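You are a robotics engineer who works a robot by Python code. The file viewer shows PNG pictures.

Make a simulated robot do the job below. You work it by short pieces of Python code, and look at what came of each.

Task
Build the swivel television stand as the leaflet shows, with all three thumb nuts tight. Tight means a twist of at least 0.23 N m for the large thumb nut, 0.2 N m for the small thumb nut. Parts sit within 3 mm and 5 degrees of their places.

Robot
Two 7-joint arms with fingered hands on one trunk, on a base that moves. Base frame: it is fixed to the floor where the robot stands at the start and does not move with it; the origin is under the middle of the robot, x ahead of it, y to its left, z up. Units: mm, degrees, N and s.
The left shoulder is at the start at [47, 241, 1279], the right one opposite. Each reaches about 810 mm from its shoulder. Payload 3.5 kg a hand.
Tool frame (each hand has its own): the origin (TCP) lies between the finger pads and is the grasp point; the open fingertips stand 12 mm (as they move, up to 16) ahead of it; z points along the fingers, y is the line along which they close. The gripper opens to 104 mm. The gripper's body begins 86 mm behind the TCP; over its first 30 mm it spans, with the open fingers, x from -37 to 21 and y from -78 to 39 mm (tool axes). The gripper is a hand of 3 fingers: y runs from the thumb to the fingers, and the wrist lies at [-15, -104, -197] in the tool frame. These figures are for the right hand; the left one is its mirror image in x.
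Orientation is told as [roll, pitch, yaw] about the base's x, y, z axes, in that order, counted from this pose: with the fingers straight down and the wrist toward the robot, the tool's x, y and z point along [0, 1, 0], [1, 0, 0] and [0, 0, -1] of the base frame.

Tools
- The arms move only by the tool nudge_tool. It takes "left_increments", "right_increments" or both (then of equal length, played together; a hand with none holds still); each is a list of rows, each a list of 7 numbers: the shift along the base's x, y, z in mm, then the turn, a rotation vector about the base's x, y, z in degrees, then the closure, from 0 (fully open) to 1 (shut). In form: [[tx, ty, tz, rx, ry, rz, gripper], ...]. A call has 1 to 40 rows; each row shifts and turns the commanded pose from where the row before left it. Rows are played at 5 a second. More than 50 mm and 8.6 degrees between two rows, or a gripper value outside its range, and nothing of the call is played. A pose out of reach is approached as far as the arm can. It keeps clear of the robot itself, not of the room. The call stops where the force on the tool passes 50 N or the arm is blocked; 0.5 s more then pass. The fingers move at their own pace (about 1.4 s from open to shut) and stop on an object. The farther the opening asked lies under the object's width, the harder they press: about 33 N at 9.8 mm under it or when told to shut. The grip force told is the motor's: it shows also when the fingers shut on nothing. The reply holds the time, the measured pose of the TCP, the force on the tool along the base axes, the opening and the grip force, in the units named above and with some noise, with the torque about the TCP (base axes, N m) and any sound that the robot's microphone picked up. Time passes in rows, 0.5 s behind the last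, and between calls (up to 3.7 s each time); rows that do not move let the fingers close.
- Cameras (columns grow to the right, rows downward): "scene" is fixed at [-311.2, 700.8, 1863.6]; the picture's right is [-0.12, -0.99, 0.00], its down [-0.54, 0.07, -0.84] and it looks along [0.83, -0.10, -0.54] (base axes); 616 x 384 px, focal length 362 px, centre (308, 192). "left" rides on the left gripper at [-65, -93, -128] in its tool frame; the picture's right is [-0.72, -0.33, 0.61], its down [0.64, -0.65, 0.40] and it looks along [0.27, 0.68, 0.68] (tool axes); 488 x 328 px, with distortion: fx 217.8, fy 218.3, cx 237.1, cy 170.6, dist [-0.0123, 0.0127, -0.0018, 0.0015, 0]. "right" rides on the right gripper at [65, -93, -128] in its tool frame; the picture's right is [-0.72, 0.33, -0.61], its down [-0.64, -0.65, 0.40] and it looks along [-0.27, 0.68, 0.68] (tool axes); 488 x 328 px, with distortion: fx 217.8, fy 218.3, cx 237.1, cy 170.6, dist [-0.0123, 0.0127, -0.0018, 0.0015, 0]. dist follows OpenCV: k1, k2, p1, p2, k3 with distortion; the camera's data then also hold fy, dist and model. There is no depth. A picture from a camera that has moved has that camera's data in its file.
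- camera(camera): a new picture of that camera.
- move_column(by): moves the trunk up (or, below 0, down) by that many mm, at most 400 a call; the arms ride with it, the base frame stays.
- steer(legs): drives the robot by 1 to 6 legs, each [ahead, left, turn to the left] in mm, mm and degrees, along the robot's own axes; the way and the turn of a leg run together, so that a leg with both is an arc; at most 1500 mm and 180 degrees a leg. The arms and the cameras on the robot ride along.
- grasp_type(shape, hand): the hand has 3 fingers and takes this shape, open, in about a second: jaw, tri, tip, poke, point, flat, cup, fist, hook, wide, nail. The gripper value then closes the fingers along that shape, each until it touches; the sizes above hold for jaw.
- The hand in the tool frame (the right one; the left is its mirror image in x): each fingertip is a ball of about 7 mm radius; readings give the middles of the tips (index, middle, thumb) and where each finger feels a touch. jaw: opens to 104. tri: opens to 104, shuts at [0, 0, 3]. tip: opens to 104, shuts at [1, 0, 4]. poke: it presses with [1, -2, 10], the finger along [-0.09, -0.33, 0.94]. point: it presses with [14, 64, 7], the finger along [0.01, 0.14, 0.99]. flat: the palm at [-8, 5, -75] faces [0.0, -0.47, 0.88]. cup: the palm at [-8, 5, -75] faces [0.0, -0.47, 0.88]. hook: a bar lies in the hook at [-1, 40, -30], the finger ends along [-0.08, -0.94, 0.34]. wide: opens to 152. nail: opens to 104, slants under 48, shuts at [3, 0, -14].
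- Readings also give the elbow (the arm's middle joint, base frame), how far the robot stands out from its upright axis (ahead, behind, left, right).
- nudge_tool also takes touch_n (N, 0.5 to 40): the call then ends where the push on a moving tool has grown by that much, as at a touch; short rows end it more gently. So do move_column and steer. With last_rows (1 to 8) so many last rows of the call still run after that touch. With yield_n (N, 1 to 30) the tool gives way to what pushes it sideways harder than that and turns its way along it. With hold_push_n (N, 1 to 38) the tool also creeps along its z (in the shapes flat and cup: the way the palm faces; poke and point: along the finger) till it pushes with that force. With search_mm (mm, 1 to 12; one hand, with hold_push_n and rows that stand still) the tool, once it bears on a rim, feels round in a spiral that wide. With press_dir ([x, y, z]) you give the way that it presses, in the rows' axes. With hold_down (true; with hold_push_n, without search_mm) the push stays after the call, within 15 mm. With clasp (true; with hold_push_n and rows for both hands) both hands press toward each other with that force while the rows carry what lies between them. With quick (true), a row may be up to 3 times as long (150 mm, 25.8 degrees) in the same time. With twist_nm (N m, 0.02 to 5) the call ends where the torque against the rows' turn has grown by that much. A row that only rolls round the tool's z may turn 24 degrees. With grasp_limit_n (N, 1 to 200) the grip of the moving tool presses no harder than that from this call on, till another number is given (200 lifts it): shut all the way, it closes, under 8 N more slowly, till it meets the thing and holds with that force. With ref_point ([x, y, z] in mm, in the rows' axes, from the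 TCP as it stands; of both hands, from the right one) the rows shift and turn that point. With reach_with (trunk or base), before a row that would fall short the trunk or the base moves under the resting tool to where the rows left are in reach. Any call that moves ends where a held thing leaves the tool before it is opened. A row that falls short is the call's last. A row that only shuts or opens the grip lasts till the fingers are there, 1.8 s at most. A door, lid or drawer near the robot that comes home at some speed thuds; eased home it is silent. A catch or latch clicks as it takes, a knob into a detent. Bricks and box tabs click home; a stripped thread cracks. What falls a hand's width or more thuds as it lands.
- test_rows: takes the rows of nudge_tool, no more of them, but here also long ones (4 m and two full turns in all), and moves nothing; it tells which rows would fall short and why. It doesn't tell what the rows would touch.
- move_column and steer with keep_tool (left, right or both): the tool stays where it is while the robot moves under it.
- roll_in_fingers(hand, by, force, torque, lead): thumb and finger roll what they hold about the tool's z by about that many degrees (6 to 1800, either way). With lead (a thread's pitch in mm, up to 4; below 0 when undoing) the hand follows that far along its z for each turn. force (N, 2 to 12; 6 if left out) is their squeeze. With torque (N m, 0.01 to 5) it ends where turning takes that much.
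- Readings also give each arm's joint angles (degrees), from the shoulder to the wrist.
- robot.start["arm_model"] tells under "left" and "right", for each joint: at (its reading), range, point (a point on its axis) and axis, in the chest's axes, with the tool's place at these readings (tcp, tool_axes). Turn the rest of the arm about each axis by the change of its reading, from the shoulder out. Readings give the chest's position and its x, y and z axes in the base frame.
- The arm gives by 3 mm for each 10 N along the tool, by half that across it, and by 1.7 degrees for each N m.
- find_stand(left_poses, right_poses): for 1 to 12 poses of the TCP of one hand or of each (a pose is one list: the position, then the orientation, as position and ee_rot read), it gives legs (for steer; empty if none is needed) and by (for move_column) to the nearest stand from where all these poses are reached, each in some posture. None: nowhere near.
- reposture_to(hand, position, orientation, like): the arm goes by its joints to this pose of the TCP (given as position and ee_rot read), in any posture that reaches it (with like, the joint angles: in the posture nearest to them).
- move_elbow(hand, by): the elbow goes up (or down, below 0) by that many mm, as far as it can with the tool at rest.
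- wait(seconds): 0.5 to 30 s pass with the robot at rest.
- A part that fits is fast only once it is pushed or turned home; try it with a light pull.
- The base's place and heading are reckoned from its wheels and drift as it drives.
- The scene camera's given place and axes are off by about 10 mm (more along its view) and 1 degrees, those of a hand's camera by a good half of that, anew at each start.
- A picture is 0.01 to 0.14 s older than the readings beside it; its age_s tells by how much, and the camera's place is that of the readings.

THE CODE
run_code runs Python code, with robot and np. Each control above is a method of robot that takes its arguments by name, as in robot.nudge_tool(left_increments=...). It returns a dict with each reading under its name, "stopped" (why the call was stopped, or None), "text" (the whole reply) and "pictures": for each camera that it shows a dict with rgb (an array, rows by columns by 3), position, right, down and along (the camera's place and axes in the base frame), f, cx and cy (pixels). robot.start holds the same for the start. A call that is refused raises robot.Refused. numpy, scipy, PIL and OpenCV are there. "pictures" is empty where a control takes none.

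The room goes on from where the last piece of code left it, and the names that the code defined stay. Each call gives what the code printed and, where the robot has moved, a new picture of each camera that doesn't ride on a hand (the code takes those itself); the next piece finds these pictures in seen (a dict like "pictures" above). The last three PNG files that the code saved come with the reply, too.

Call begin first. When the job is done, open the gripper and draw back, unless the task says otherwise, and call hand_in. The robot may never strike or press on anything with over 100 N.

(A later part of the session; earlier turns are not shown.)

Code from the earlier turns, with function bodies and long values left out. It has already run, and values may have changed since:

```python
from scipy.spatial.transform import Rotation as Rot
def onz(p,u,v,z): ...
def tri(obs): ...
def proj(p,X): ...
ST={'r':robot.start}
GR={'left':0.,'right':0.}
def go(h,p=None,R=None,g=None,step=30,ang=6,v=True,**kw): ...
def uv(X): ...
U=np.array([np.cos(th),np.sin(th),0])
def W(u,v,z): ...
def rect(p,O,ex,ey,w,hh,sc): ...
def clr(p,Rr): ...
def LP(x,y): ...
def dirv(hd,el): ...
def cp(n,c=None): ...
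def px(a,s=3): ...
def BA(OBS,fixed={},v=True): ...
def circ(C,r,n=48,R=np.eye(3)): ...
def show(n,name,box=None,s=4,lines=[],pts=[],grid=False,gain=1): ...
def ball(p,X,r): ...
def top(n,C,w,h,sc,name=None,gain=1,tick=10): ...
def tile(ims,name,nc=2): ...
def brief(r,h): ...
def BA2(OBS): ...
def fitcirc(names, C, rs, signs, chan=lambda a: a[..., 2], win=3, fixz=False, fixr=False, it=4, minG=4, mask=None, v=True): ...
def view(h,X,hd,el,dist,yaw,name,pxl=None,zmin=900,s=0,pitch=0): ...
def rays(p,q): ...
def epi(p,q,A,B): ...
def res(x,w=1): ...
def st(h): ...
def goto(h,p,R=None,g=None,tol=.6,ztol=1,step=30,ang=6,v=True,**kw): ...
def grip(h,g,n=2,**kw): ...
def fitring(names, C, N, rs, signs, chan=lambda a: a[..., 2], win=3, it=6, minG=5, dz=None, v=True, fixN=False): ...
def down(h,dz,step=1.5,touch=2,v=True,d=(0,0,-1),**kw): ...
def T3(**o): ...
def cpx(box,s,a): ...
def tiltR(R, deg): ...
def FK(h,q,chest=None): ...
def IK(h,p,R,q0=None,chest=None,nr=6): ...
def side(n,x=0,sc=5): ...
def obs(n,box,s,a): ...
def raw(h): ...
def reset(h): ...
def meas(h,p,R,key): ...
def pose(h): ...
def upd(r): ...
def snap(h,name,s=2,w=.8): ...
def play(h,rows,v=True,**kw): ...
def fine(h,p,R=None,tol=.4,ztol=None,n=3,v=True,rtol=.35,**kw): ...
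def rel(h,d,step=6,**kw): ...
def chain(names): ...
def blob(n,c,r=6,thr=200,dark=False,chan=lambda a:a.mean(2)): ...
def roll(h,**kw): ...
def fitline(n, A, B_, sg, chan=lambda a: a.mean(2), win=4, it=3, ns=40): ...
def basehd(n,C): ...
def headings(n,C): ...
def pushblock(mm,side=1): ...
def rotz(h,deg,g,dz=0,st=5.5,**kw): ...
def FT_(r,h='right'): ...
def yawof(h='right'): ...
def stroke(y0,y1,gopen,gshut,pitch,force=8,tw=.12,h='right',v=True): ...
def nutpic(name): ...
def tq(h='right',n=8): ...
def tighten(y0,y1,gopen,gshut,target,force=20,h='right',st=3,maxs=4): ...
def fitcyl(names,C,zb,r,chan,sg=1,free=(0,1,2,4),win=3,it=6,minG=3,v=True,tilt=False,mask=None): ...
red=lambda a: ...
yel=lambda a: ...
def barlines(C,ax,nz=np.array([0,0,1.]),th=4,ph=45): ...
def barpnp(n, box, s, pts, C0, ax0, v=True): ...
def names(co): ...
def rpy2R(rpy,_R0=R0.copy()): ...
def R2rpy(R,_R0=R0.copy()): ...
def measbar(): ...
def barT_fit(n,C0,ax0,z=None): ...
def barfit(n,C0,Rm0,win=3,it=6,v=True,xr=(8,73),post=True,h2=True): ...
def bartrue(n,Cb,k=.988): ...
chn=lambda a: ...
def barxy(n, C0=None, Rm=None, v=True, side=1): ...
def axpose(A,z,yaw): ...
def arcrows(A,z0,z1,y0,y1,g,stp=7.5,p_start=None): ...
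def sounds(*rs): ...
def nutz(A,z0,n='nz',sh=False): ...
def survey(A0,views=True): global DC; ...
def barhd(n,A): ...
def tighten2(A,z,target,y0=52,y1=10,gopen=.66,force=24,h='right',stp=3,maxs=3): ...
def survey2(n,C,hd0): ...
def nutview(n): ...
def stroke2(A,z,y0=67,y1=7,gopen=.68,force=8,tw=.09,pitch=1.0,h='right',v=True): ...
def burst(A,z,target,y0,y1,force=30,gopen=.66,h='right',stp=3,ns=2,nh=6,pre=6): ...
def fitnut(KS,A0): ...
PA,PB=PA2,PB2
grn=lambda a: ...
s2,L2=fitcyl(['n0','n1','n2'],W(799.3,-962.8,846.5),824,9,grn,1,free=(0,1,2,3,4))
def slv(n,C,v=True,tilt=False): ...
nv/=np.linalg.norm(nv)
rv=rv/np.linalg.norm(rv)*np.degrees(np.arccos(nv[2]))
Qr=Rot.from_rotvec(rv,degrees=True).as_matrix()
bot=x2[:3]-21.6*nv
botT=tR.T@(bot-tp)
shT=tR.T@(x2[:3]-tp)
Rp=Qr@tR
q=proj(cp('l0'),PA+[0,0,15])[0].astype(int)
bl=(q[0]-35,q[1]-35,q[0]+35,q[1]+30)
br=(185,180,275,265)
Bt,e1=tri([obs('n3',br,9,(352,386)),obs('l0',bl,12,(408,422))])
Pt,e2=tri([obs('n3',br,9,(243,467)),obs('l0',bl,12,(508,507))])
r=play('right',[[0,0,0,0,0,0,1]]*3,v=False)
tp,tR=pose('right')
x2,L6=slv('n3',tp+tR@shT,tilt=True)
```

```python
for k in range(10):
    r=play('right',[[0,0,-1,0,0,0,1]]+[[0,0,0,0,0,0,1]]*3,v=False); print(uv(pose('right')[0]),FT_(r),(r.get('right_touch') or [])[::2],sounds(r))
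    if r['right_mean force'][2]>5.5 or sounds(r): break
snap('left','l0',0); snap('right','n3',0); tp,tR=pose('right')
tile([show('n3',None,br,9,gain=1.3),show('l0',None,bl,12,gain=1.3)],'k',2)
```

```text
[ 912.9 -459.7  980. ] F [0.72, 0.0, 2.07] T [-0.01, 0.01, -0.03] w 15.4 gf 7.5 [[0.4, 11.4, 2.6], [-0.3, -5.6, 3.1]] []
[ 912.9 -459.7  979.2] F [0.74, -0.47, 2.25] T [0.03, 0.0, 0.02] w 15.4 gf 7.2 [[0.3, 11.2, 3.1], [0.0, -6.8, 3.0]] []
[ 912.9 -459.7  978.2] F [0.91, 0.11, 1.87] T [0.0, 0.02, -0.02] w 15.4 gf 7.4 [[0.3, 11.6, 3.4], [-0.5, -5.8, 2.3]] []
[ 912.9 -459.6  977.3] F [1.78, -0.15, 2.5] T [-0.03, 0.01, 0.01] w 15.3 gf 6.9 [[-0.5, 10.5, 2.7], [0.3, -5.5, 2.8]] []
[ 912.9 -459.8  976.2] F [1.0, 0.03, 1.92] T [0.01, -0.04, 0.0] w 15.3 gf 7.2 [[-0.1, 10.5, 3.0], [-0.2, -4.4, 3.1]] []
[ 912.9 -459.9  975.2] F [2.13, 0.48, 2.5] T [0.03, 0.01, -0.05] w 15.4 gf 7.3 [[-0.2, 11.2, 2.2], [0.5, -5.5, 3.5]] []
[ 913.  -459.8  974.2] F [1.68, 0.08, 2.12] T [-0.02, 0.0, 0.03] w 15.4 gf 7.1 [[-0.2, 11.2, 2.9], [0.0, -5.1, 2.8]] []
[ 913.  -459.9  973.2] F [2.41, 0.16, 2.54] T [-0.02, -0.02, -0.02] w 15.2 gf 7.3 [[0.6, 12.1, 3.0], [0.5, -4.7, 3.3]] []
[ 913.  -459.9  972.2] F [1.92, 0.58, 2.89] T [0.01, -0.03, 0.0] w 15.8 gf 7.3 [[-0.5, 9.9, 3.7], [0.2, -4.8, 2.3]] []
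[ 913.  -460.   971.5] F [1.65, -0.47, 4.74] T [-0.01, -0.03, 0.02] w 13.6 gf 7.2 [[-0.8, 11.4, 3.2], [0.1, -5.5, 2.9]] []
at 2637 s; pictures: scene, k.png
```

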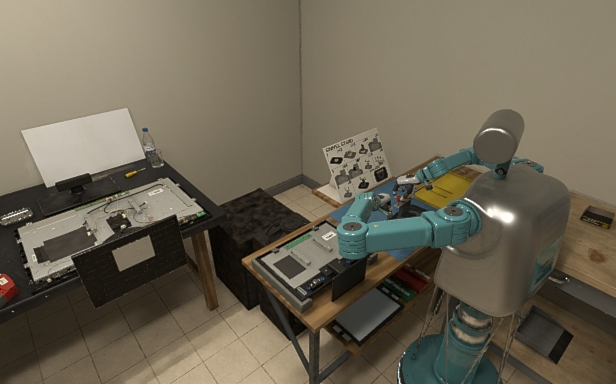

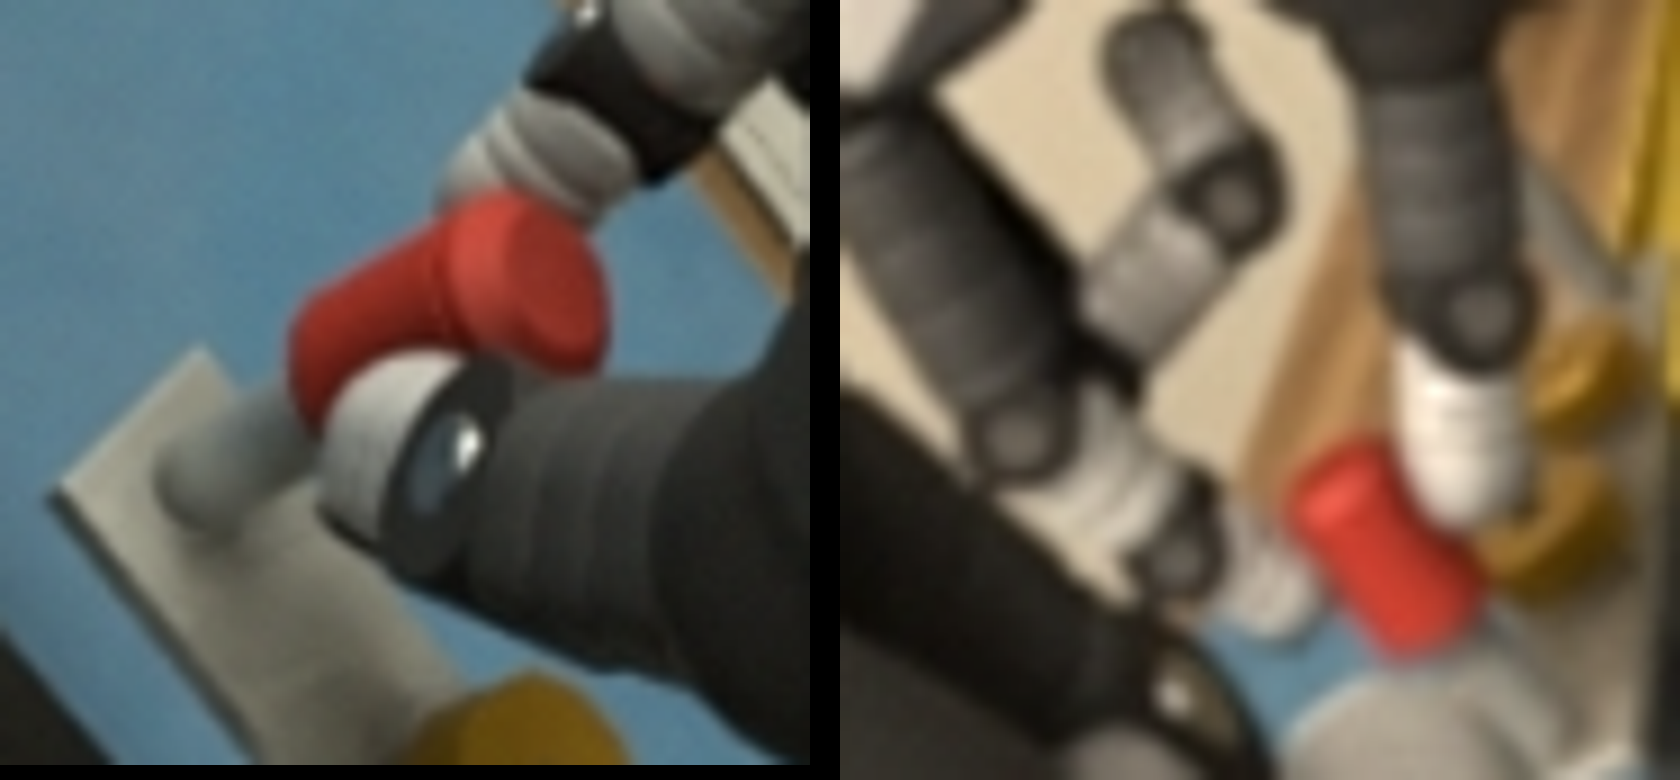

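```python
r=play('right',[[0,0,0,0,0,0,g] for g in (.85,.76,.68,.66,.66)],v=False); print(FT_(r),sounds(r))
rel('right',[0,0,45],step=6,touch_n=4,v=False)
Rq=rpy2R([0,0,55])
goto('right',PA*[1,1,0]+[0,0,1022],Rq,tol=2,ztol=2,v=False)
upd(robot.grasp_type(shape='poke',hand='right')); GR['right']=0
def sleevefit(P0,ztop,v=True):
    view('right',P0,35,75,170,45,'k1',zmin=1005); view('right',P0,5,50,170,35,'k2',zmin=1000); view('right',P0,80,50,170,75,'k3',zmin=1000)
    rg=lambda a:a[...,1]-.7*a[...,0]
    x,L=fitcyl(['k1','k2','k3'],np.r_[P0[:2],ztop-2.5],ztop-24.1,9,rg,1,free=(0,1,2,3),it=8)
    ims=[]
    for n in ['k1','k2','k3']:
        q=proj(cp(n),x[:3]-[0,0,12])[0].astype(int); ims.append(show(n,None,(q[0]-40,q[1]-40,q[0]+40,q[1]+40),6,lines=L,gain=1.2))
    tile(ims,'k',3); return x
xs=sleevefit(W(916.5,-458.5,970),977.5)
```

```text
F [0.28, 0.05, 0.43] T [0.01, 0.0, 0.0] w 34.2 gf 0.0 ['heard: snap']
cyl [ 916.3 -457.9  976.2] zb 955.0 r 9.00 tilt [0. 0.] n 229 med 0.2
at 2653 s; pictures: scene, k.png
```

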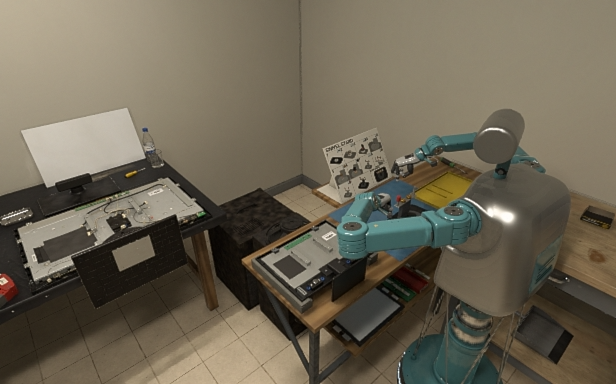

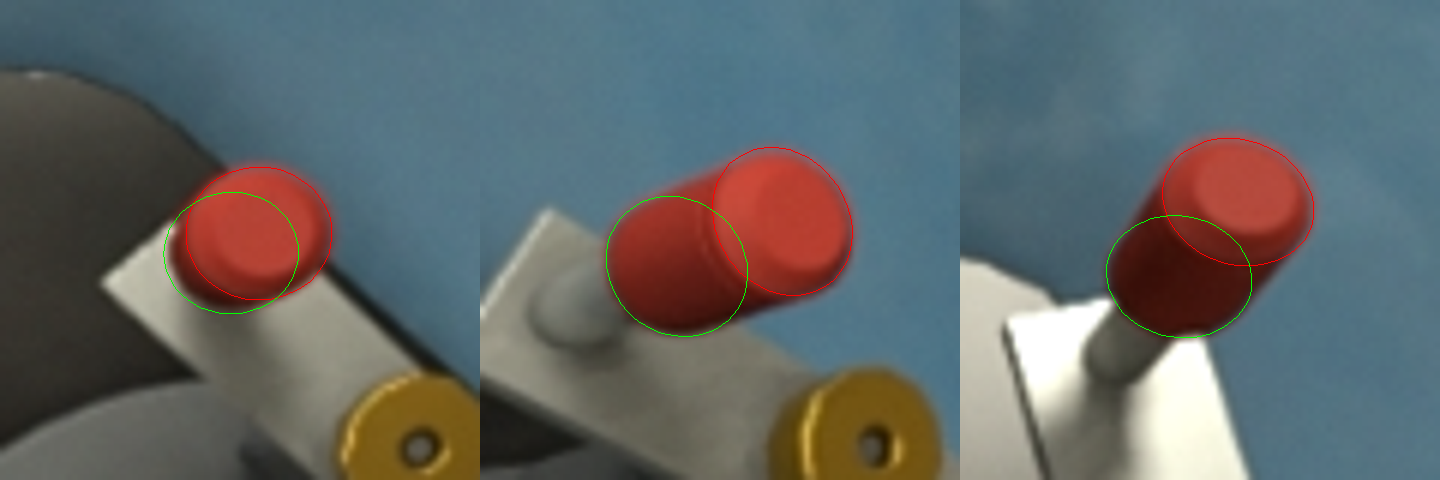

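```python
def presstop(x,fmax=12):
    Pq=np.r_[x[:2],0]-Rq@np.array([3.2,1.5,0])
    goto('right',Pq+[0,0,1020],Rq,tol=1,ztol=2,v=False)
    goto('right',Pq+[0,0,996],Rq,tol=.5,ztol=1,step=6,touch_n=3,v=False)
    r=down('right',9,1,1.5,v=False); print('touch at',uv(pose('right')[0]),r.get('right_touch'),r['stopped'] is not None)
    for k in range(12):
        r=play('right',[[0,0,-.8,0,0,0,0]]+[[0,0,0,0,0,0,0]]*3,v=False); print(r['right_position'][2],FT_(r),(r.get('right_touch') or [None])[0],sounds(r))
        if r['right_mean force'][2]>fmax or np.linalg.norm(r['right_mean force'][:2])>5: break
    r=upd(robot.wait(seconds=1)); print(FT_(r),sounds(r))
    r=rel('right',[0,0,8],step=2,v=False); print(sounds(r)); rel('right',[0,0,35],step=10,v=False)
presstop(xs)
xs=sleevefit(xs[:3],978.5)
```

```text
touch at [ 916.1 -461.9  990.5] [[5.7, 3.4, 11.0], None, None] True
990.4 F [0.05, 0.35, 2.13] T [0.01, 0.02, 0.0] w 0.0 gf 0.0 [4.9, 4.2, 11.0] []
990.6 F [0.22, -0.07, 4.88] T [0.02, 0.0, 0.02] w 0.0 gf 0.2 [5.3, 4.2, 10.5] []
990.6 F [0.35, -0.96, 6.61] T [0.03, 0.02, 0.0] w 0.0 gf 0.0 [4.9, 4.5, 10.8] []
990.6 F [0.38, -0.73, 6.19] T [0.06, 0.02, 0.0] w 0.0 gf 0.0 [5.4, 4.2, 10.6] []
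990.3 F [0.81, -1.03, 7.86] T [0.05, -0.01, -0.01] w 0.0 gf 0.1 [4.5, 4.1, 11.4] []
990.4 F [0.31, 0.38, 9.22] T [0.06, 0.02, 0.02] w 0.0 gf 0.1 [5.5, 3.5, 11.5] []
989.9 F [0.65, -1.34, 10.65] T [0.02, 0.01, -0.02] w 0.0 gf 0.0 [4.6, 2.5, 10.4] []
990.1 F [0.02, -1.31, 13.48] T [0.05, 0.05, -0.01] w 0.0 gf 0.0 [5.0, 3.4, 11.1] []
F [0.01, -1.62, 13.43] T [0.04, 0.05, 0.0] w 0.0 gf 0.0 []
[]
cyl [ 915.8 -457.7  977.4] zb 956.6 r 9.00 tilt [0. 0.] n 230 med 0.35
at 2677 s; pictures: scene, k.png
```

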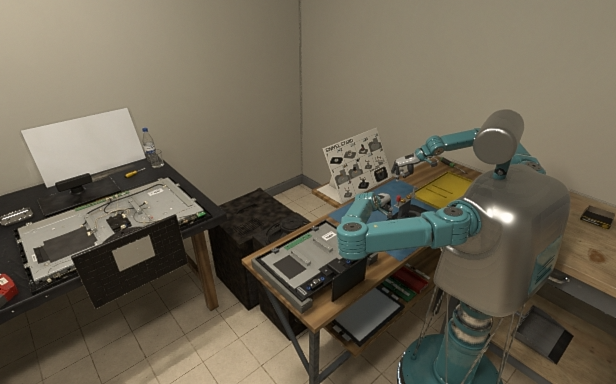

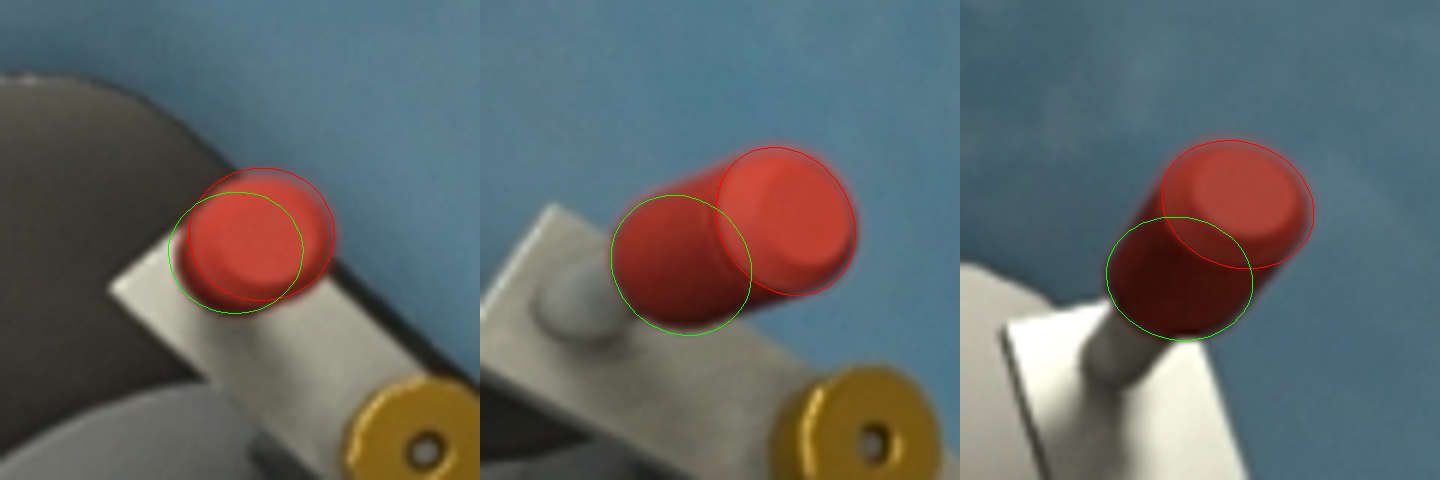

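```python
SLA=xs[:3].copy()
go('right',W(930,-700,1060),rpy2R([0,0,40]),v=False)
goto('right',W(830,-950,990),rpy2R([0,0,0]),tol=3,ztol=3,v=False)
upd(robot.grasp_type(shape='tip',hand='right')); GR['right']=0
r=grip('right',.70,n=3,v=False)
Rn=rpy2R([0,0,-40])
Pg=np.r_[s2[:2],0]-Rn@np.array([0.4,-.2,0])
goto('right',Pg+[0,0,915],Rn,step=15,v=False)
goto('right',Pg+[0,0,872],Rn,step=8,tol=.4,touch_n=4)
print(ST['r']['right_joint angles'],uv(np.array(ST['r']['right_elbow'])))
snap('right','n3',0); x_,L_=slv('n3',s2[:3])
show('n3','g2',(150,150,310,290),6,lines=L_)
```

```text
tips [[0.8, 23.5, 4.1], [-9.4, -2.5, -47.6], [-0.5, -23.6, 3.0]]
right t 2690.5 uvz [ 799.  -963.6  872.8] rot [-0.1, 0.1, -40.1] F [-0.3, 0.6, -0.3] T [0.02, -0.04, -0.01] w 30.9 gf 0.1 stop None
   > right joints allow a turn about the tool's z of: [110.0, -60.0]
   fine 1 err [0.1 0.1 0.3]
[96.4, 89.1, -113.4, 109.3, 42.8, -73.9, 107.1] [ 506.7 -921.6 1181.4]
cyl [ 798.4 -964.9  846.1] zb 824.5 r 9.00 tilt [0. 0.] n 77 med 0.1
   in tool [-0.5  1.3 25.8]
at 2691 s; pictures: scene, g2.png
```

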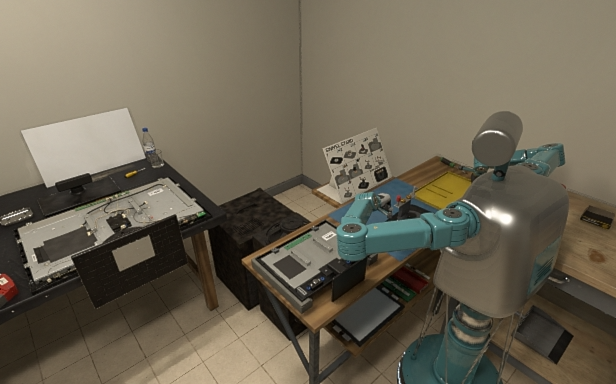

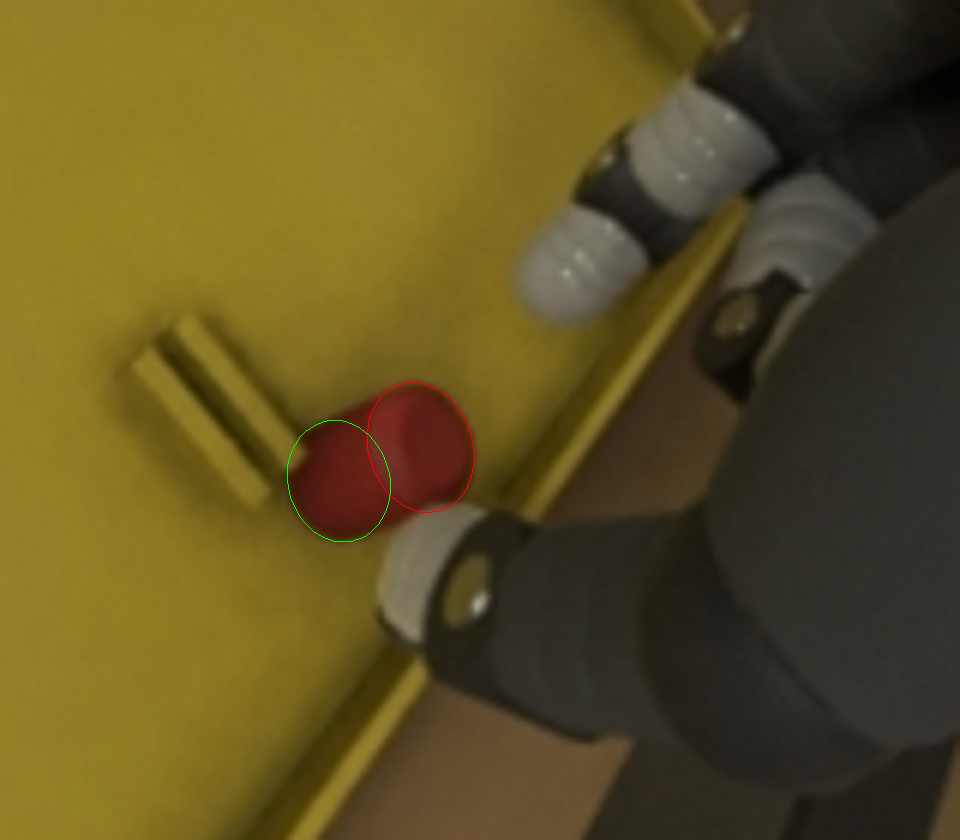

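```python
rel('right',Rn@np.array([-.8,0,0]),v=False)
r=down('right',28.5,2.5,2,v=False); print(r['stopped'],r.get('right_touch'))
snap('right','n3',0); x_,L_=slv('n3',x_[:3]); tp,tR=pose('right'); c=tR.T@(x_[:3]-tp); print(uv(tp))
e=np.r_[c[:2]-[.4,.8],0]
assert not r['stopped'] and np.linalg.norm(e)<3.5
if np.linalg.norm(e)>.6: rel('right',tR@e*.8,v=False)
r=play('right',[[0,0,0,0,0,0,g] for g in (.74,.77,.8,.83,.86,.9,1,1,1)],grasp_limit_n=7); print(r['right_fingertips'])
snap('right','n4',0); x_,L4=slv('n4',x_[:3]); tp,tR=pose('right'); slT=tR.T@(x_[:3]-tp)
rel('right',[0,0,40],step=4,touch_n=5)
snap('right','n5',0); tp,tR=pose('right'); x_,L5=slv('n5',tp+tR@slT,tilt=True)
tile([show(n,None,(180,170,290,270),7,lines=L,gain=1.3) for n,L in (('n4',L4),('n5',L5))],'k',2)
```

```text
None None
cyl [ 797.9 -964.5  846.1] zb 824.5 r 9.00 tilt [0. 0.] n 79 med 0.12
   in tool [-0.2  0.4 -3. ]
[ 797.9 -964.1  843.1]
right t 2698.8 uvz [ 797.7 -963.6  842.5] rot [-0.1, 0.1, -40.1] F [0.0, -0.3, -0.2] T [-0.02, 0.0, -0.01] w 17.7 gf 6.4 stop None
   > left_mean force: [0.08, 0.06, -0.09]
   > right_mean force: [-0.06, -0.03, -0.08]
   > right_touch: [[-0.4, 9.8, 2.9], -, [1.1, -7.1, 2.4]]
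   > right joints allow a turn about the tool's z of: [110.0, -50.0]
[[-0.4, 14.2, 3.2], [-9.2, -3.2, -57.8], [0.0, -12.7, 1.2]]
cyl [ 798.  -965.2  846.1] zb 824.5 r 9.00 tilt [0. 0.] n 71 med 0.21
   in tool [-0.1  1.6 -3.2]
right t 2702.0 uvz [ 796.9 -964.5  882.9] rot [0.0, 0.1, -40.1] F [0.1, -0.3, 0.0] T [0.0, 0.01, -0.01] w 17.7 gf 6.6 stop None
   > right_touch: [[0.5, 9.7, 3.3], -, [1.5, -6.6, 2.0]]
   > right joints allow a turn about the tool's z of: [110.0, -60.0]
cyl [ 797.6 -966.6  886.2] zb 864.6 r 9.00 tilt [-0.5 -6.5] n 73 med 0.1
   in tool [-0.4  2.4 -3.2]
at 2703 s; pictures: scene, k.png
```

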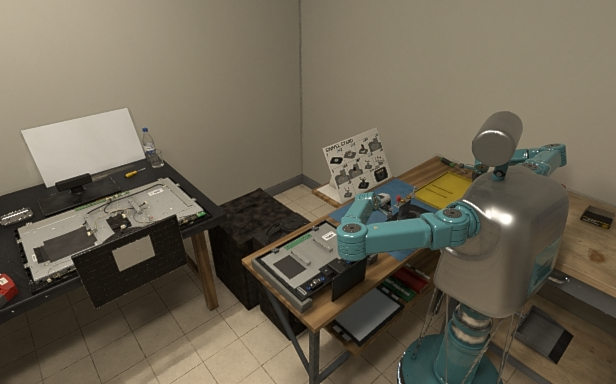

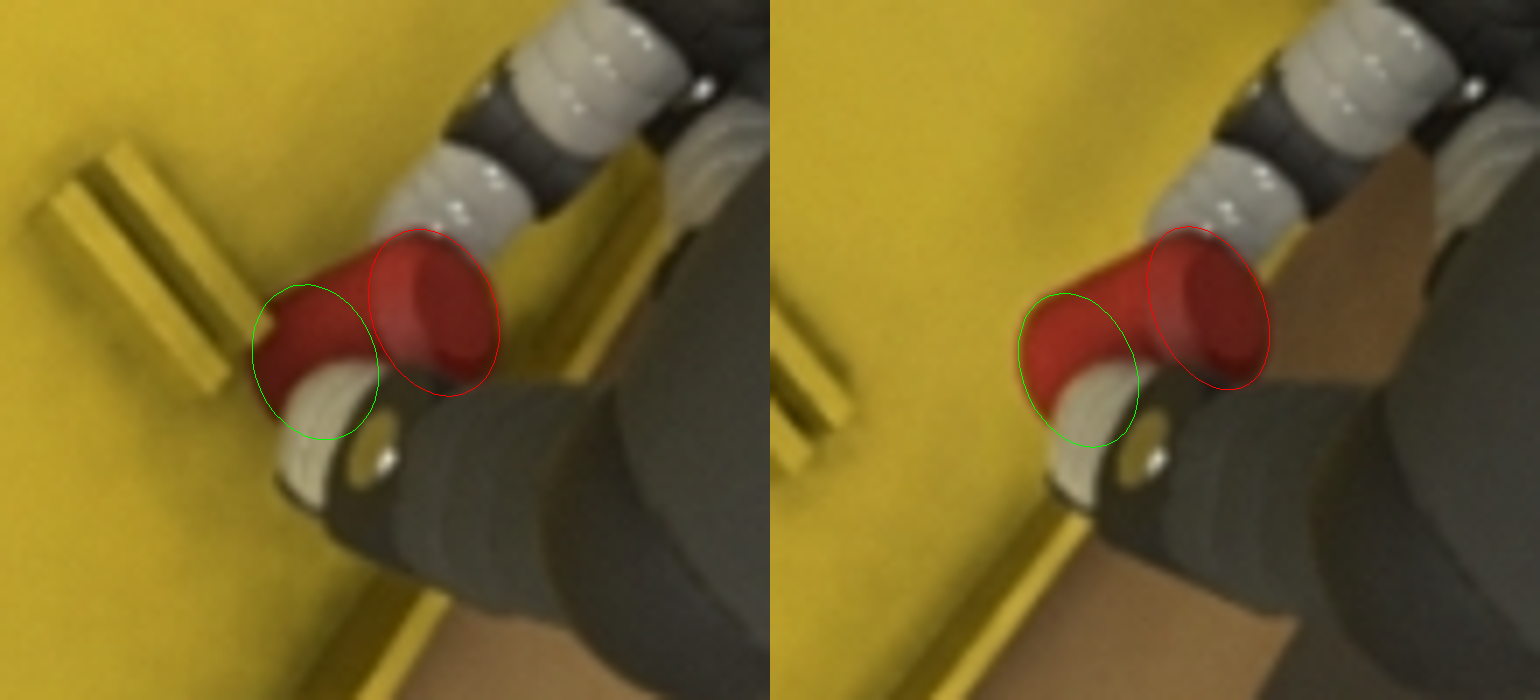

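```python
tp,tR=pose('right'); shT=tR.T@(x_[:3]-tp)
rel('right',[0,0,150],step=20,v=False)
Rp=rpy2R([0,0,55])
goto('right',np.r_[PB[:2],1050]-Rp@np.r_[shT[:2],0],Rp,step=25,ang=5,v=False)
goto('right',np.r_[PB[:2],1022]-Rp@np.r_[shT[:2],0],Rp,step=8,tol=.6,touch_n=4,v=False)
rg=lambda a:a[...,1]-.5*a[...,0]
def slv2(n,C):
    x,L=fitcyl([n],C,C[2]-21.6,9,grn,1,free=(0,1),v=False,minG=5); return slv(n,x[:3],tilt=True)
snap('right','n3',0); tp,tR=pose('right'); x2,L6=slv2('n3',tp+tR@shT)
nv=np.r_[x2[5:7],1]; nv/=np.linalg.norm(nv); rv=np.cross(nv,[0,0,1]); rv=rv/np.linalg.norm(rv)*np.degrees(np.arccos(nv[2])); print(rv)
assert np.linalg.norm(rv)<14
Qr=Rot.from_rotvec(rv,degrees=True).as_matrix(); botT=tR.T@(x2[:3]-21.6*nv-tp); shT=tR.T@(x2[:3]-tp)
Rp=Qr@tR; goto('right',np.r_[PB[:2],992]-Rp@botT,Rp,step=4,ang=2.5,tol=.5)
print(ST['r']['right_joint angles'])
snap('left','l0',0); snap('right','n3',0); tp,tR=pose('right')
x2,L6=slv('n3',tp+tR@shT,tilt=True)
q=proj(cp('l0'),PB+[0,0,15])[0].astype(int); bl=(q[0]-30,q[1]-30,q[0]+30,q[1]+25); br=(185,180,275,265)
tile([show('n3',None,br,9,lines=L6+[circ(PB,3.7)],gain=1.3),show('l0',None,bl,14,gain=1.3)],'k',2)
```

```text
cyl [ 921.1 -589.9 1024.8] zb 1003.2 r 9.00 tilt [9.2 1. ] n 77 med 0.11
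   in tool [-0.4  3.  -3.2]
[ 6. -7.  0.]
right t 2713.8 uvz [ 917.  -590.7 1009.6] rot [-2.4, -9.0, 55.1] F [-0.1, -0.4, 0.3] T [0.02, 0.01, -0.04] w 17.7 gf 6.4 stop None
   > right_touch: [[0.0, 9.7, 3.4], -, [1.1, -6.8, 1.8]]
   > right joints allow a turn about the tool's z of: [120.0, -210.0]
   fine 1 err [-0.2  0.  -0.1]
[104.1, 61.9, -97.3, 129.6, 52.9, -57.8, 55.8]
cyl [ 920.  -590.1 1013.4] zb 991.8 r 9.00 tilt [-0.4  0.3] n 77 med 0.11
   in tool [-0.4  2.9 -3.2]
at 2715 s; pictures: scene, k.png
```

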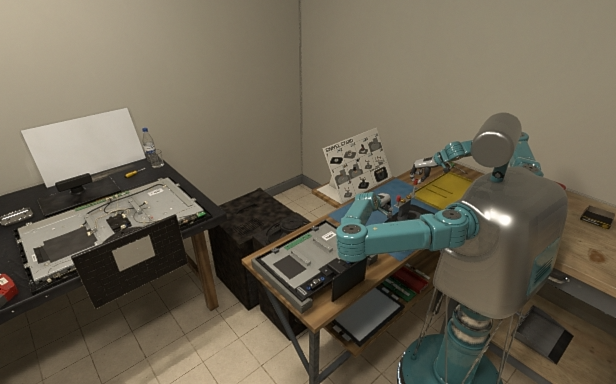

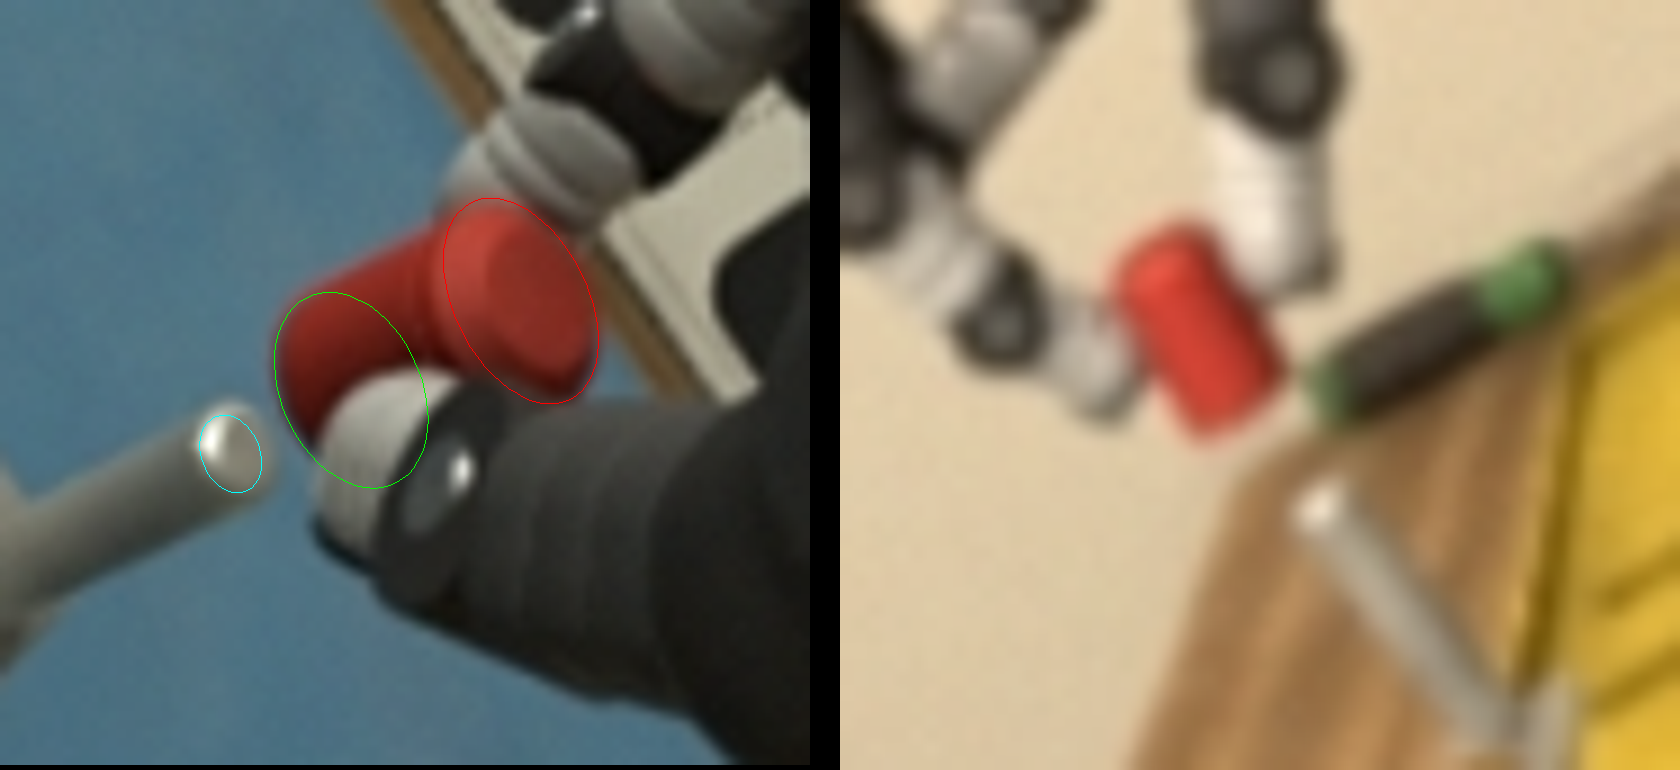

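```python
Bt,e1=tri([obs('n3',br,9,(351,390)),obs('l0',bl,14,(405,410))])
Pt,e2=tri([obs('n3',br,9,(238,450)),obs('l0',bl,14,(480,498))])
d1=Pt-Bt; d2=onz(cp('n3'),*cpx(br,9,(238,450)),974.6)-onz(cp('n3'),*cpx(br,9,(351,390)),991.8)
print(uv(Bt),e1,uv(Pt),e2,'diff',uv(d1),uv(d2))
e=(d1+d2)/2; e[2]=0; assert np.linalg.norm(e)<3
rel('right',e+[0,0,-12],step=4,v=False)
r=down('right',16,1,3.5)
r=play('right',[[0,0,0,0,0,0,1]]*3,v=False); print(uv(pose('right')[0]),FT_(r),sounds(r))
snap('left','l0',0); snap('right','n3',0)
tile([show('n3',None,br,9,gain=1.3),show('l0',None,bl,14,gain=1.3)],'k',2)
```

```text
[ 920.  -589.9  993.2] [1.2 1.2] [ 919.5 -589.9  977.2] [0.9 0.9] diff [ -0.5  -0.  -16. ] [  1.   -0.3 -17.2]
right t 2719.1 uvz [ 917.8 -590.5  990.9] rot [-2.4, -8.9, 55.1] F [-0.4, -0.4, -1.2] T [0.02, 0.03, -0.05] w 17.6 gf 7.4 stop stopped in row 10 (right hand): the force on the tool changed by as much as was asked; the commanded pose now lies on the row's line, as far along as the tool got
   > right_touch: [[0.2, 10.5, 3.0], -, [-0.9, -6.6, 2.3]]
   > right joints allow a turn about the tool's z of: [120.0, -210.0]
   > stopped in row 10 (right hand): the force on the tool changed by as much as was asked; the commanded pose now lies on the row's line, as far along as the tool got
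[ 917.8 -590.5  990.9] F [-0.69, -0.65, -0.62] T [-0.05, -0.04, -0.01] w 17.6 gf 6.8 []
at 2721 s; pictures: scene, k.png
```

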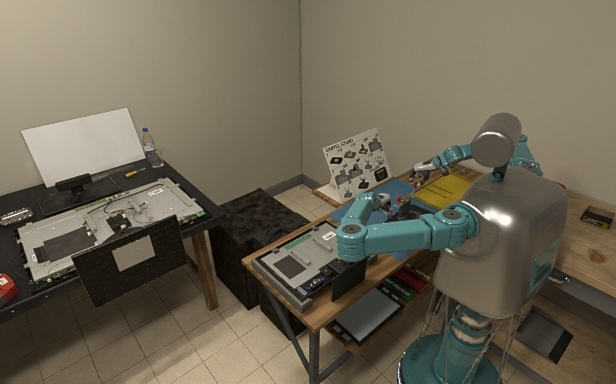

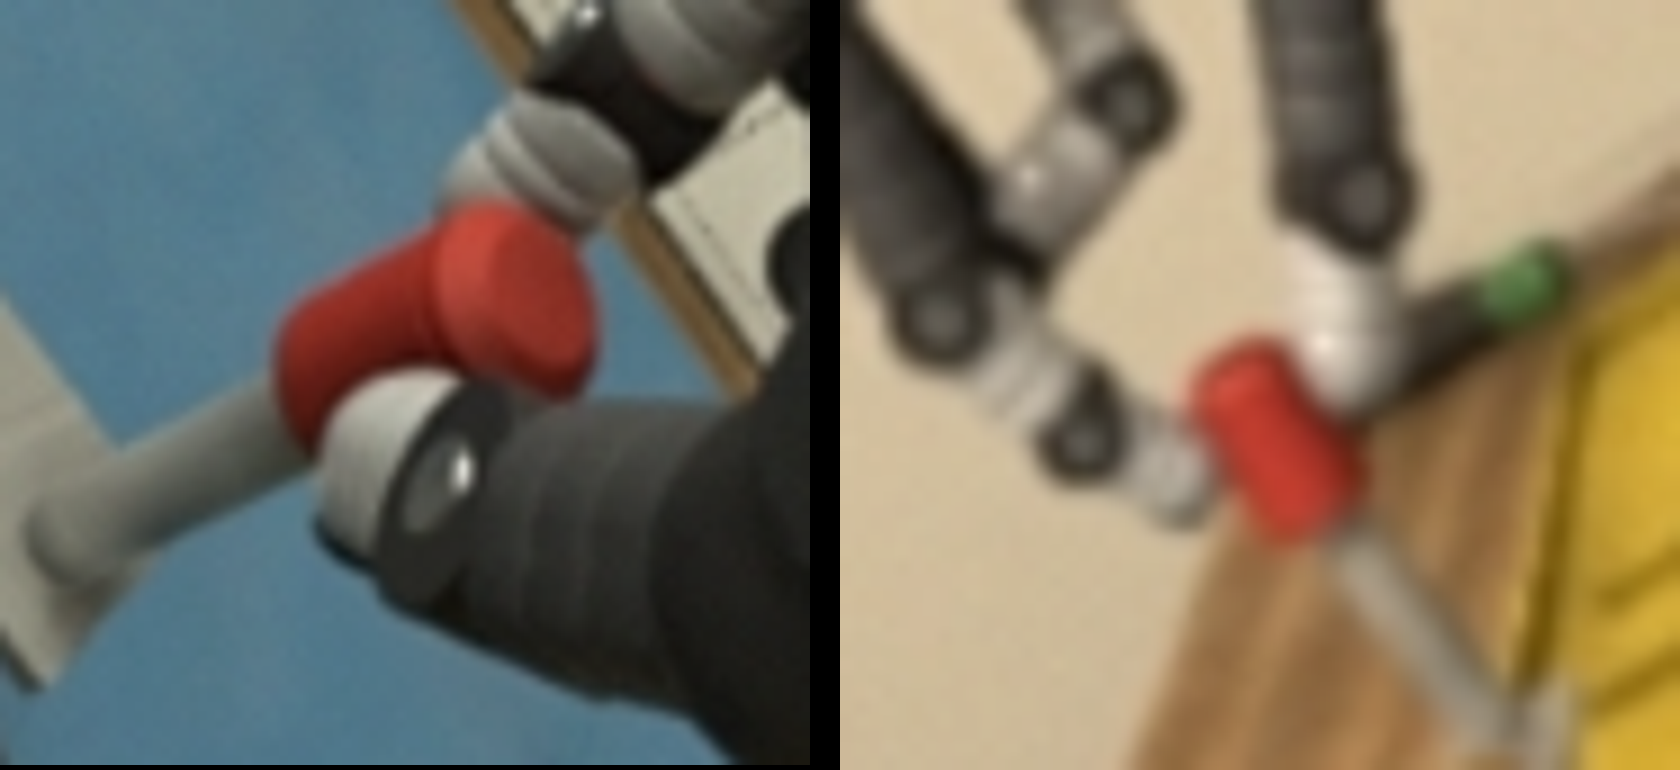

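```python
rel('right',-U*.8,v=False)
for k in range(22):
    r=play('right',[[0,0,-1.2,0,0,0,1]]+[[0,0,0,0,0,0,1]]*3,v=False); print(uv(pose('right')[0]),FT_(r),sounds(r))
    if r['right_mean force'][2]>5 or sounds(r) or np.linalg.norm(r['right_mean force'][:2])>4: break
r=upd(robot.wait(seconds=1.5)); print(FT_(r),sounds(r))
snap('left','l0',0); snap('right','n3',0)
tile([show('n3',None,br,9,gain=1.3),show('l0',None,bl,14,gain=1.3)],'k',2)
```

```text
[ 917.5 -590.9  989.7] F [-0.12, -0.24, -0.01] T [-0.04, -0.01, 0.02] w 17.6 gf 6.9 []
[ 917.5 -590.9  988.5] F [0.1, -0.19, -0.13] T [-0.02, 0.0, 0.02] w 17.6 gf 7.0 []
[ 917.4 -591.1  987.4] F [-0.05, 0.38, 0.08] T [0.01, 0.0, 0.03] w 17.6 gf 7.0 []
[ 917.4 -591.2  986.3] F [0.24, 0.4, 0.57] T [0.03, -0.01, -0.01] w 17.6 gf 6.6 []
[ 917.4 -591.2  985. ] F [0.17, 0.26, 0.72] T [0.02, 0.0, 0.01] w 17.6 gf 7.4 []
[ 917.4 -591.2  983.9] F [0.42, 0.46, 0.68] T [0.04, -0.04, -0.03] w 17.6 gf 7.2 []
[ 917.4 -591.2  983. ] F [0.53, 0.22, 1.0] T [0.04, 0.0, 0.0] w 17.6 gf 6.8 []
[ 917.6 -591.2  981.8] F [0.91, 0.14, 1.43] T [-0.01, -0.02, -0.01] w 17.6 gf 7.0 []
[ 917.6 -591.4  980.7] F [0.54, 0.58, 1.64] T [-0.02, -0.01, -0.03] w 17.6 gf 6.8 []
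[ 917.7 -591.5  979.6] F [0.95, 0.27, 1.77] T [0.01, 0.01, 0.01] w 17.6 gf 6.9 []
[ 917.8 -591.4  978.6] F [0.5, 0.2, 2.51] T [0.03, -0.02, -0.01] w 17.7 gf 6.8 []
[ 917.8 -591.2  977.5] F [1.04, -0.23, 2.45] T [-0.01, 0.02, 0.0] w 17.7 gf 7.3 []
[ 917.7 -591.3  976.3] F [1.22, 0.32, 2.56] T [-0.01, 0.0, 0.02] w 17.8 gf 6.9 []
[ 917.7 -591.3  975.2] F [1.58, 0.34, 2.27] T [0.03, -0.03, 0.01] w 18.2 gf 7.4 []
[ 917.8 -591.4  974. ] F [1.43, 0.26, 2.14] T [0.0, 0.0, -0.01] w 18.2 gf 7.5 []
[ 917.8 -591.4  972.8] F [0.68, 0.32, 1.71] T [-0.03, 0.05, -0.01] w 18.2 gf 7.3 []
[ 918.  -591.3  971.7] F [0.68, 0.18, 2.79] T [0.0, -0.01, -0.01] w 18.2 gf 7.1 []
[ 918.  -591.3  970.5] F [0.56, 0.6, 2.41] T [0.0, -0.01, -0.01] w 18.2 gf 6.6 []
[ 918.2 -591.3  969.6] F [1.15, 0.39, 3.99] T [-0.02, 0.0, -0.01] w 17.1 gf 7.2 []
[ 918.  -591.4  968.6] F [0.84, -0.16, 5.45] T [0.01, -0.03, -0.02] w 16.7 gf 7.2 []
F [0.65, -0.27, 5.57] T [0.04, 0.04, -0.03] w 16.7 gf 6.9 []
at 2743 s; pictures: scene, k.png
```

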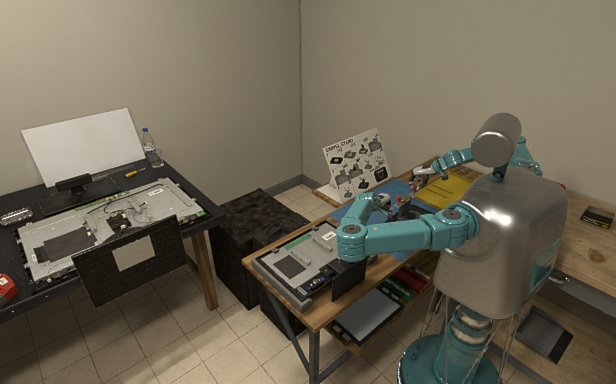

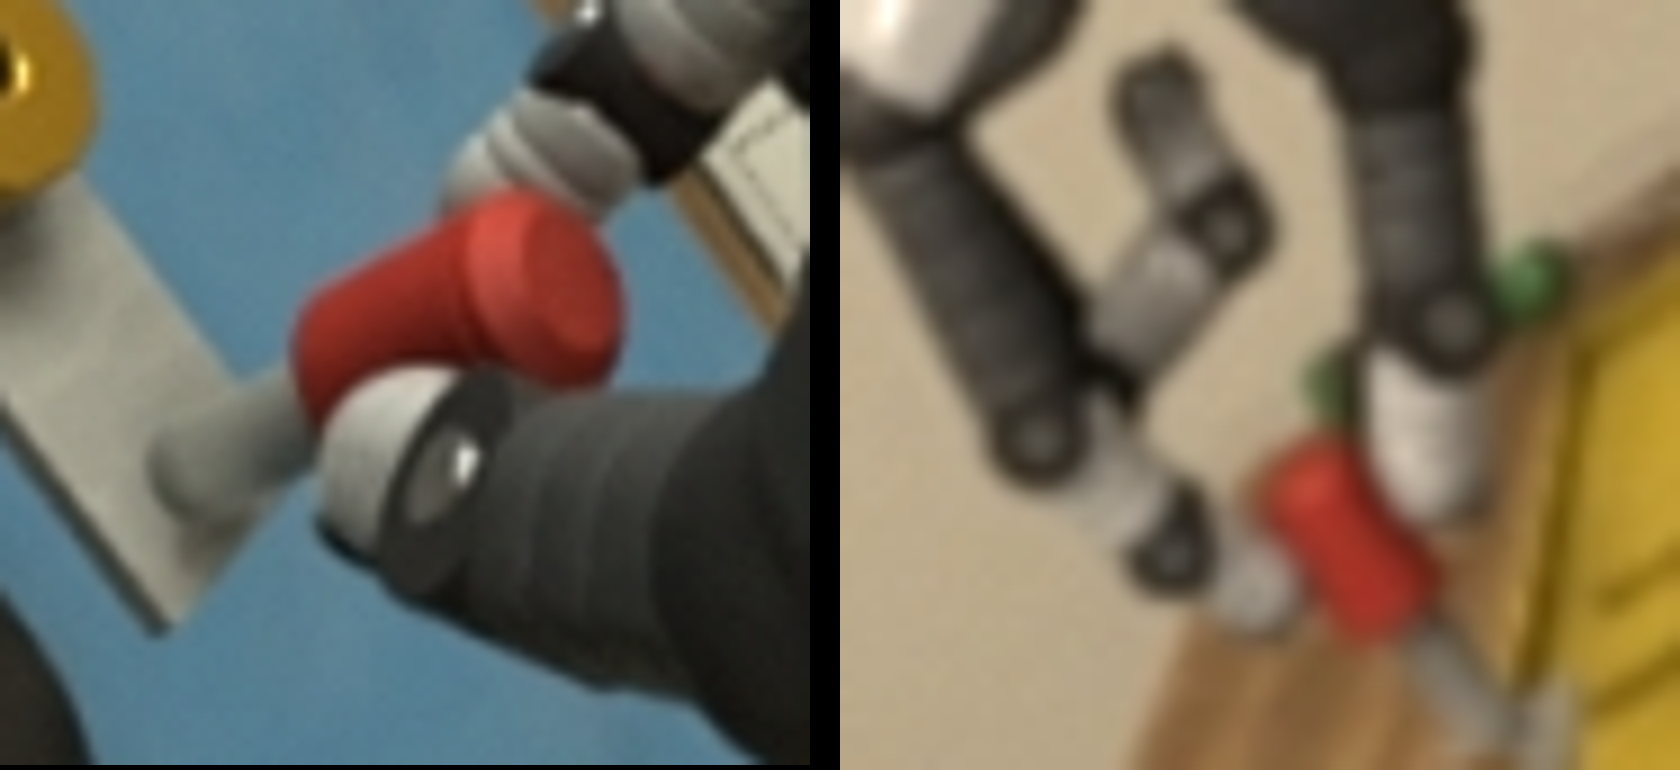

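```python
r=play('right',[[0,0,0,0,0,0,g] for g in (.85,.76,.68,.66,.66)],v=False); print(FT_(r),sounds(r))
r=rel('right',[0,0,45],step=6,touch_n=4,v=False); print(sounds(r))
goto('right',PB*[1,1,0]+[0,0,1022],Rq,tol=2,ztol=2,v=False)
upd(robot.grasp_type(shape='poke',hand='right')); GR['right']=0
xs=sleevefit(W(920,-590.3,970),979)
presstop(xs)
xs=sleevefit(xs[:3],979); SLB=xs[:3].copy()
```

```text
F [0.17, 0.33, 0.16] T [-0.01, 0.01, 0.0] w 35.5 gf 0.0 ['heard: snap']
[]
cyl [ 920.6 -589.4  977.6] zb 956.4 r 9.00 tilt [0. 0.] n 223 med 0.3
touch at [ 920.6 -592.5  987.2] None False
987.2 F [0.86, 0.9, 0.69] T [0.02, -0.01, -0.03] w 0.0 gf 0.0 [1.5, 5.5, 9.3] []
989.3 F [3.57, 4.07, 3.94] T [0.04, -0.07, -0.01] w 0.0 gf 0.1 [1.7, 3.1, 9.6] []
F [3.83, 4.77, 3.92] T [0.05, -0.07, -0.03] w 0.0 gf 0.1 []
[]
cyl [ 920.3 -590.   976.9] zb 956.1 r 9.00 tilt [0. 0.] n 230 med 0.4
at 2780 s; pictures: scene, k.png
```

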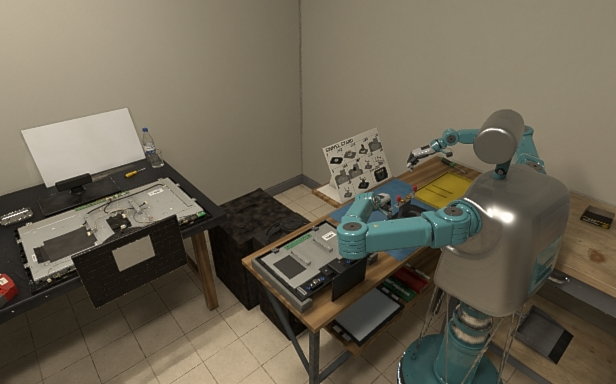

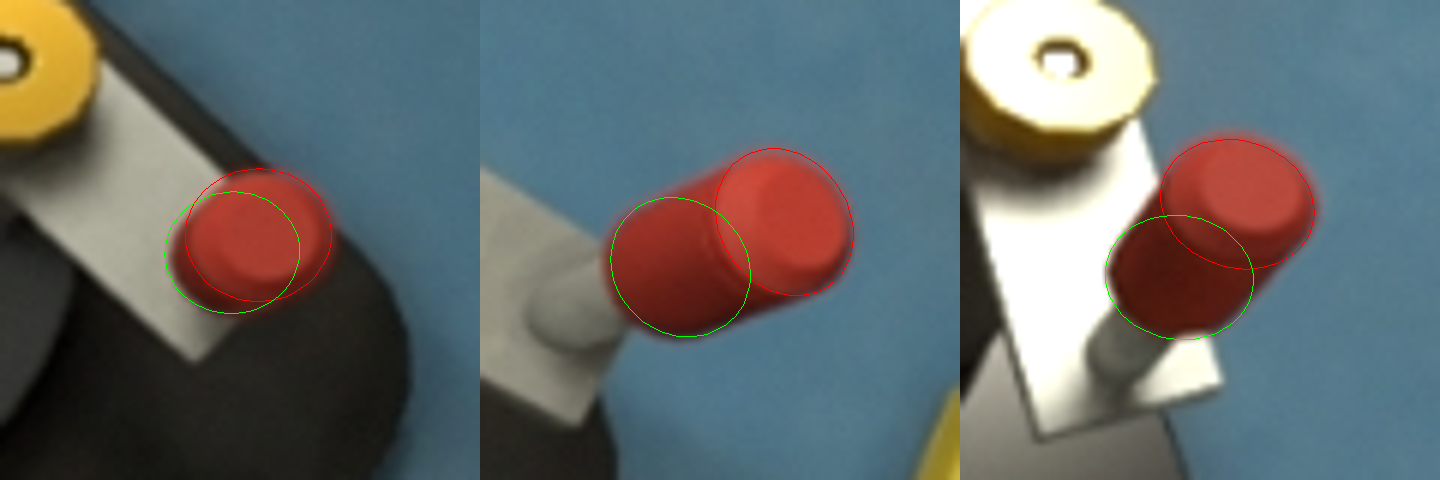

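```python
def presstop(x,fmax=12,o=(4.2,3.6)):
    Pq=np.r_[x[:2],0]-Rq@np.array([*o,0])
    goto('right',Pq+[0,0,1020],Rq,tol=1,ztol=2,v=False)
    goto('right',Pq+[0,0,997],Rq,tol=.5,ztol=1,step=6,touch_n=3,v=False)
    r=down('right',11,1,1.5,v=False); print('touch at',uv(pose('right')[0]),r.get('right_touch'),r['stopped'] is not None)
    for k in range(12):
        r=play('right',[[0,0,-.8,0,0,0,0]]+[[0,0,0,0,0,0,0]]*3,v=False); print(r['right_position'][2],FT_(r),(r.get('right_touch') or [None])[0],sounds(r))
        if r['right_mean force'][2]>fmax or np.linalg.norm(r['right_mean force'][:2])>4: break
    r=upd(robot.wait(seconds=1)); print(FT_(r),sounds(r))
    r=rel('right',[0,0,8],step=2,v=False); print(sounds(r)); rel('right',[0,0,35],step=10,v=False)
presstop(SLB-U*.7)
```

```text
touch at [ 918.9 -594.5  992.1] [[2.4, 8.8, 12.3], None, None] True
992.2 F [0.05, 0.07, 1.65] T [0.02, 0.02, 0.01] w 0.0 gf 0.0 [3.8, 7.9, 13.1] []
990.3 F [0.37, 0.57, 3.31] T [0.0, 0.0, -0.01] w 0.0 gf 0.0 [4.3, 6.2, 11.3] []
990.5 F [1.75, 1.41, 5.47] T [0.08, 0.0, -0.01] w 0.0 gf 0.1 [6.1, 5.0, 11.3] []
989.7 F [-0.38, -0.88, 4.13] T [0.03, -0.01, 0.01] w 0.0 gf 0.1 [6.0, 2.2, 10.1] []
990.5 F [-0.13, -2.4, 8.19] T [0.04, 0.06, -0.03] w 0.0 gf 0.1 [5.3, 2.6, 11.4] []
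990.5 F [-1.08, -3.41, 9.65] T [0.06, 0.02, 0.06] w 0.0 gf 0.0 [5.7, 3.4, 11.1] []
991.1 F [-1.4, -2.76, 11.74] T [0.04, 0.03, 0.01] w 0.0 gf 0.0 [4.7, 1.5, 10.7] []
991.1 F [-0.42, -2.99, 13.22] T [0.0, 0.03, 0.02] w 0.0 gf 0.1 [4.7, 2.7, 11.2] []
F [-1.46, -4.64, 13.29] T [0.02, 0.05, 0.01] w 0.0 gf 0.2 []
[]
at 2800 s; pictures: scene
```

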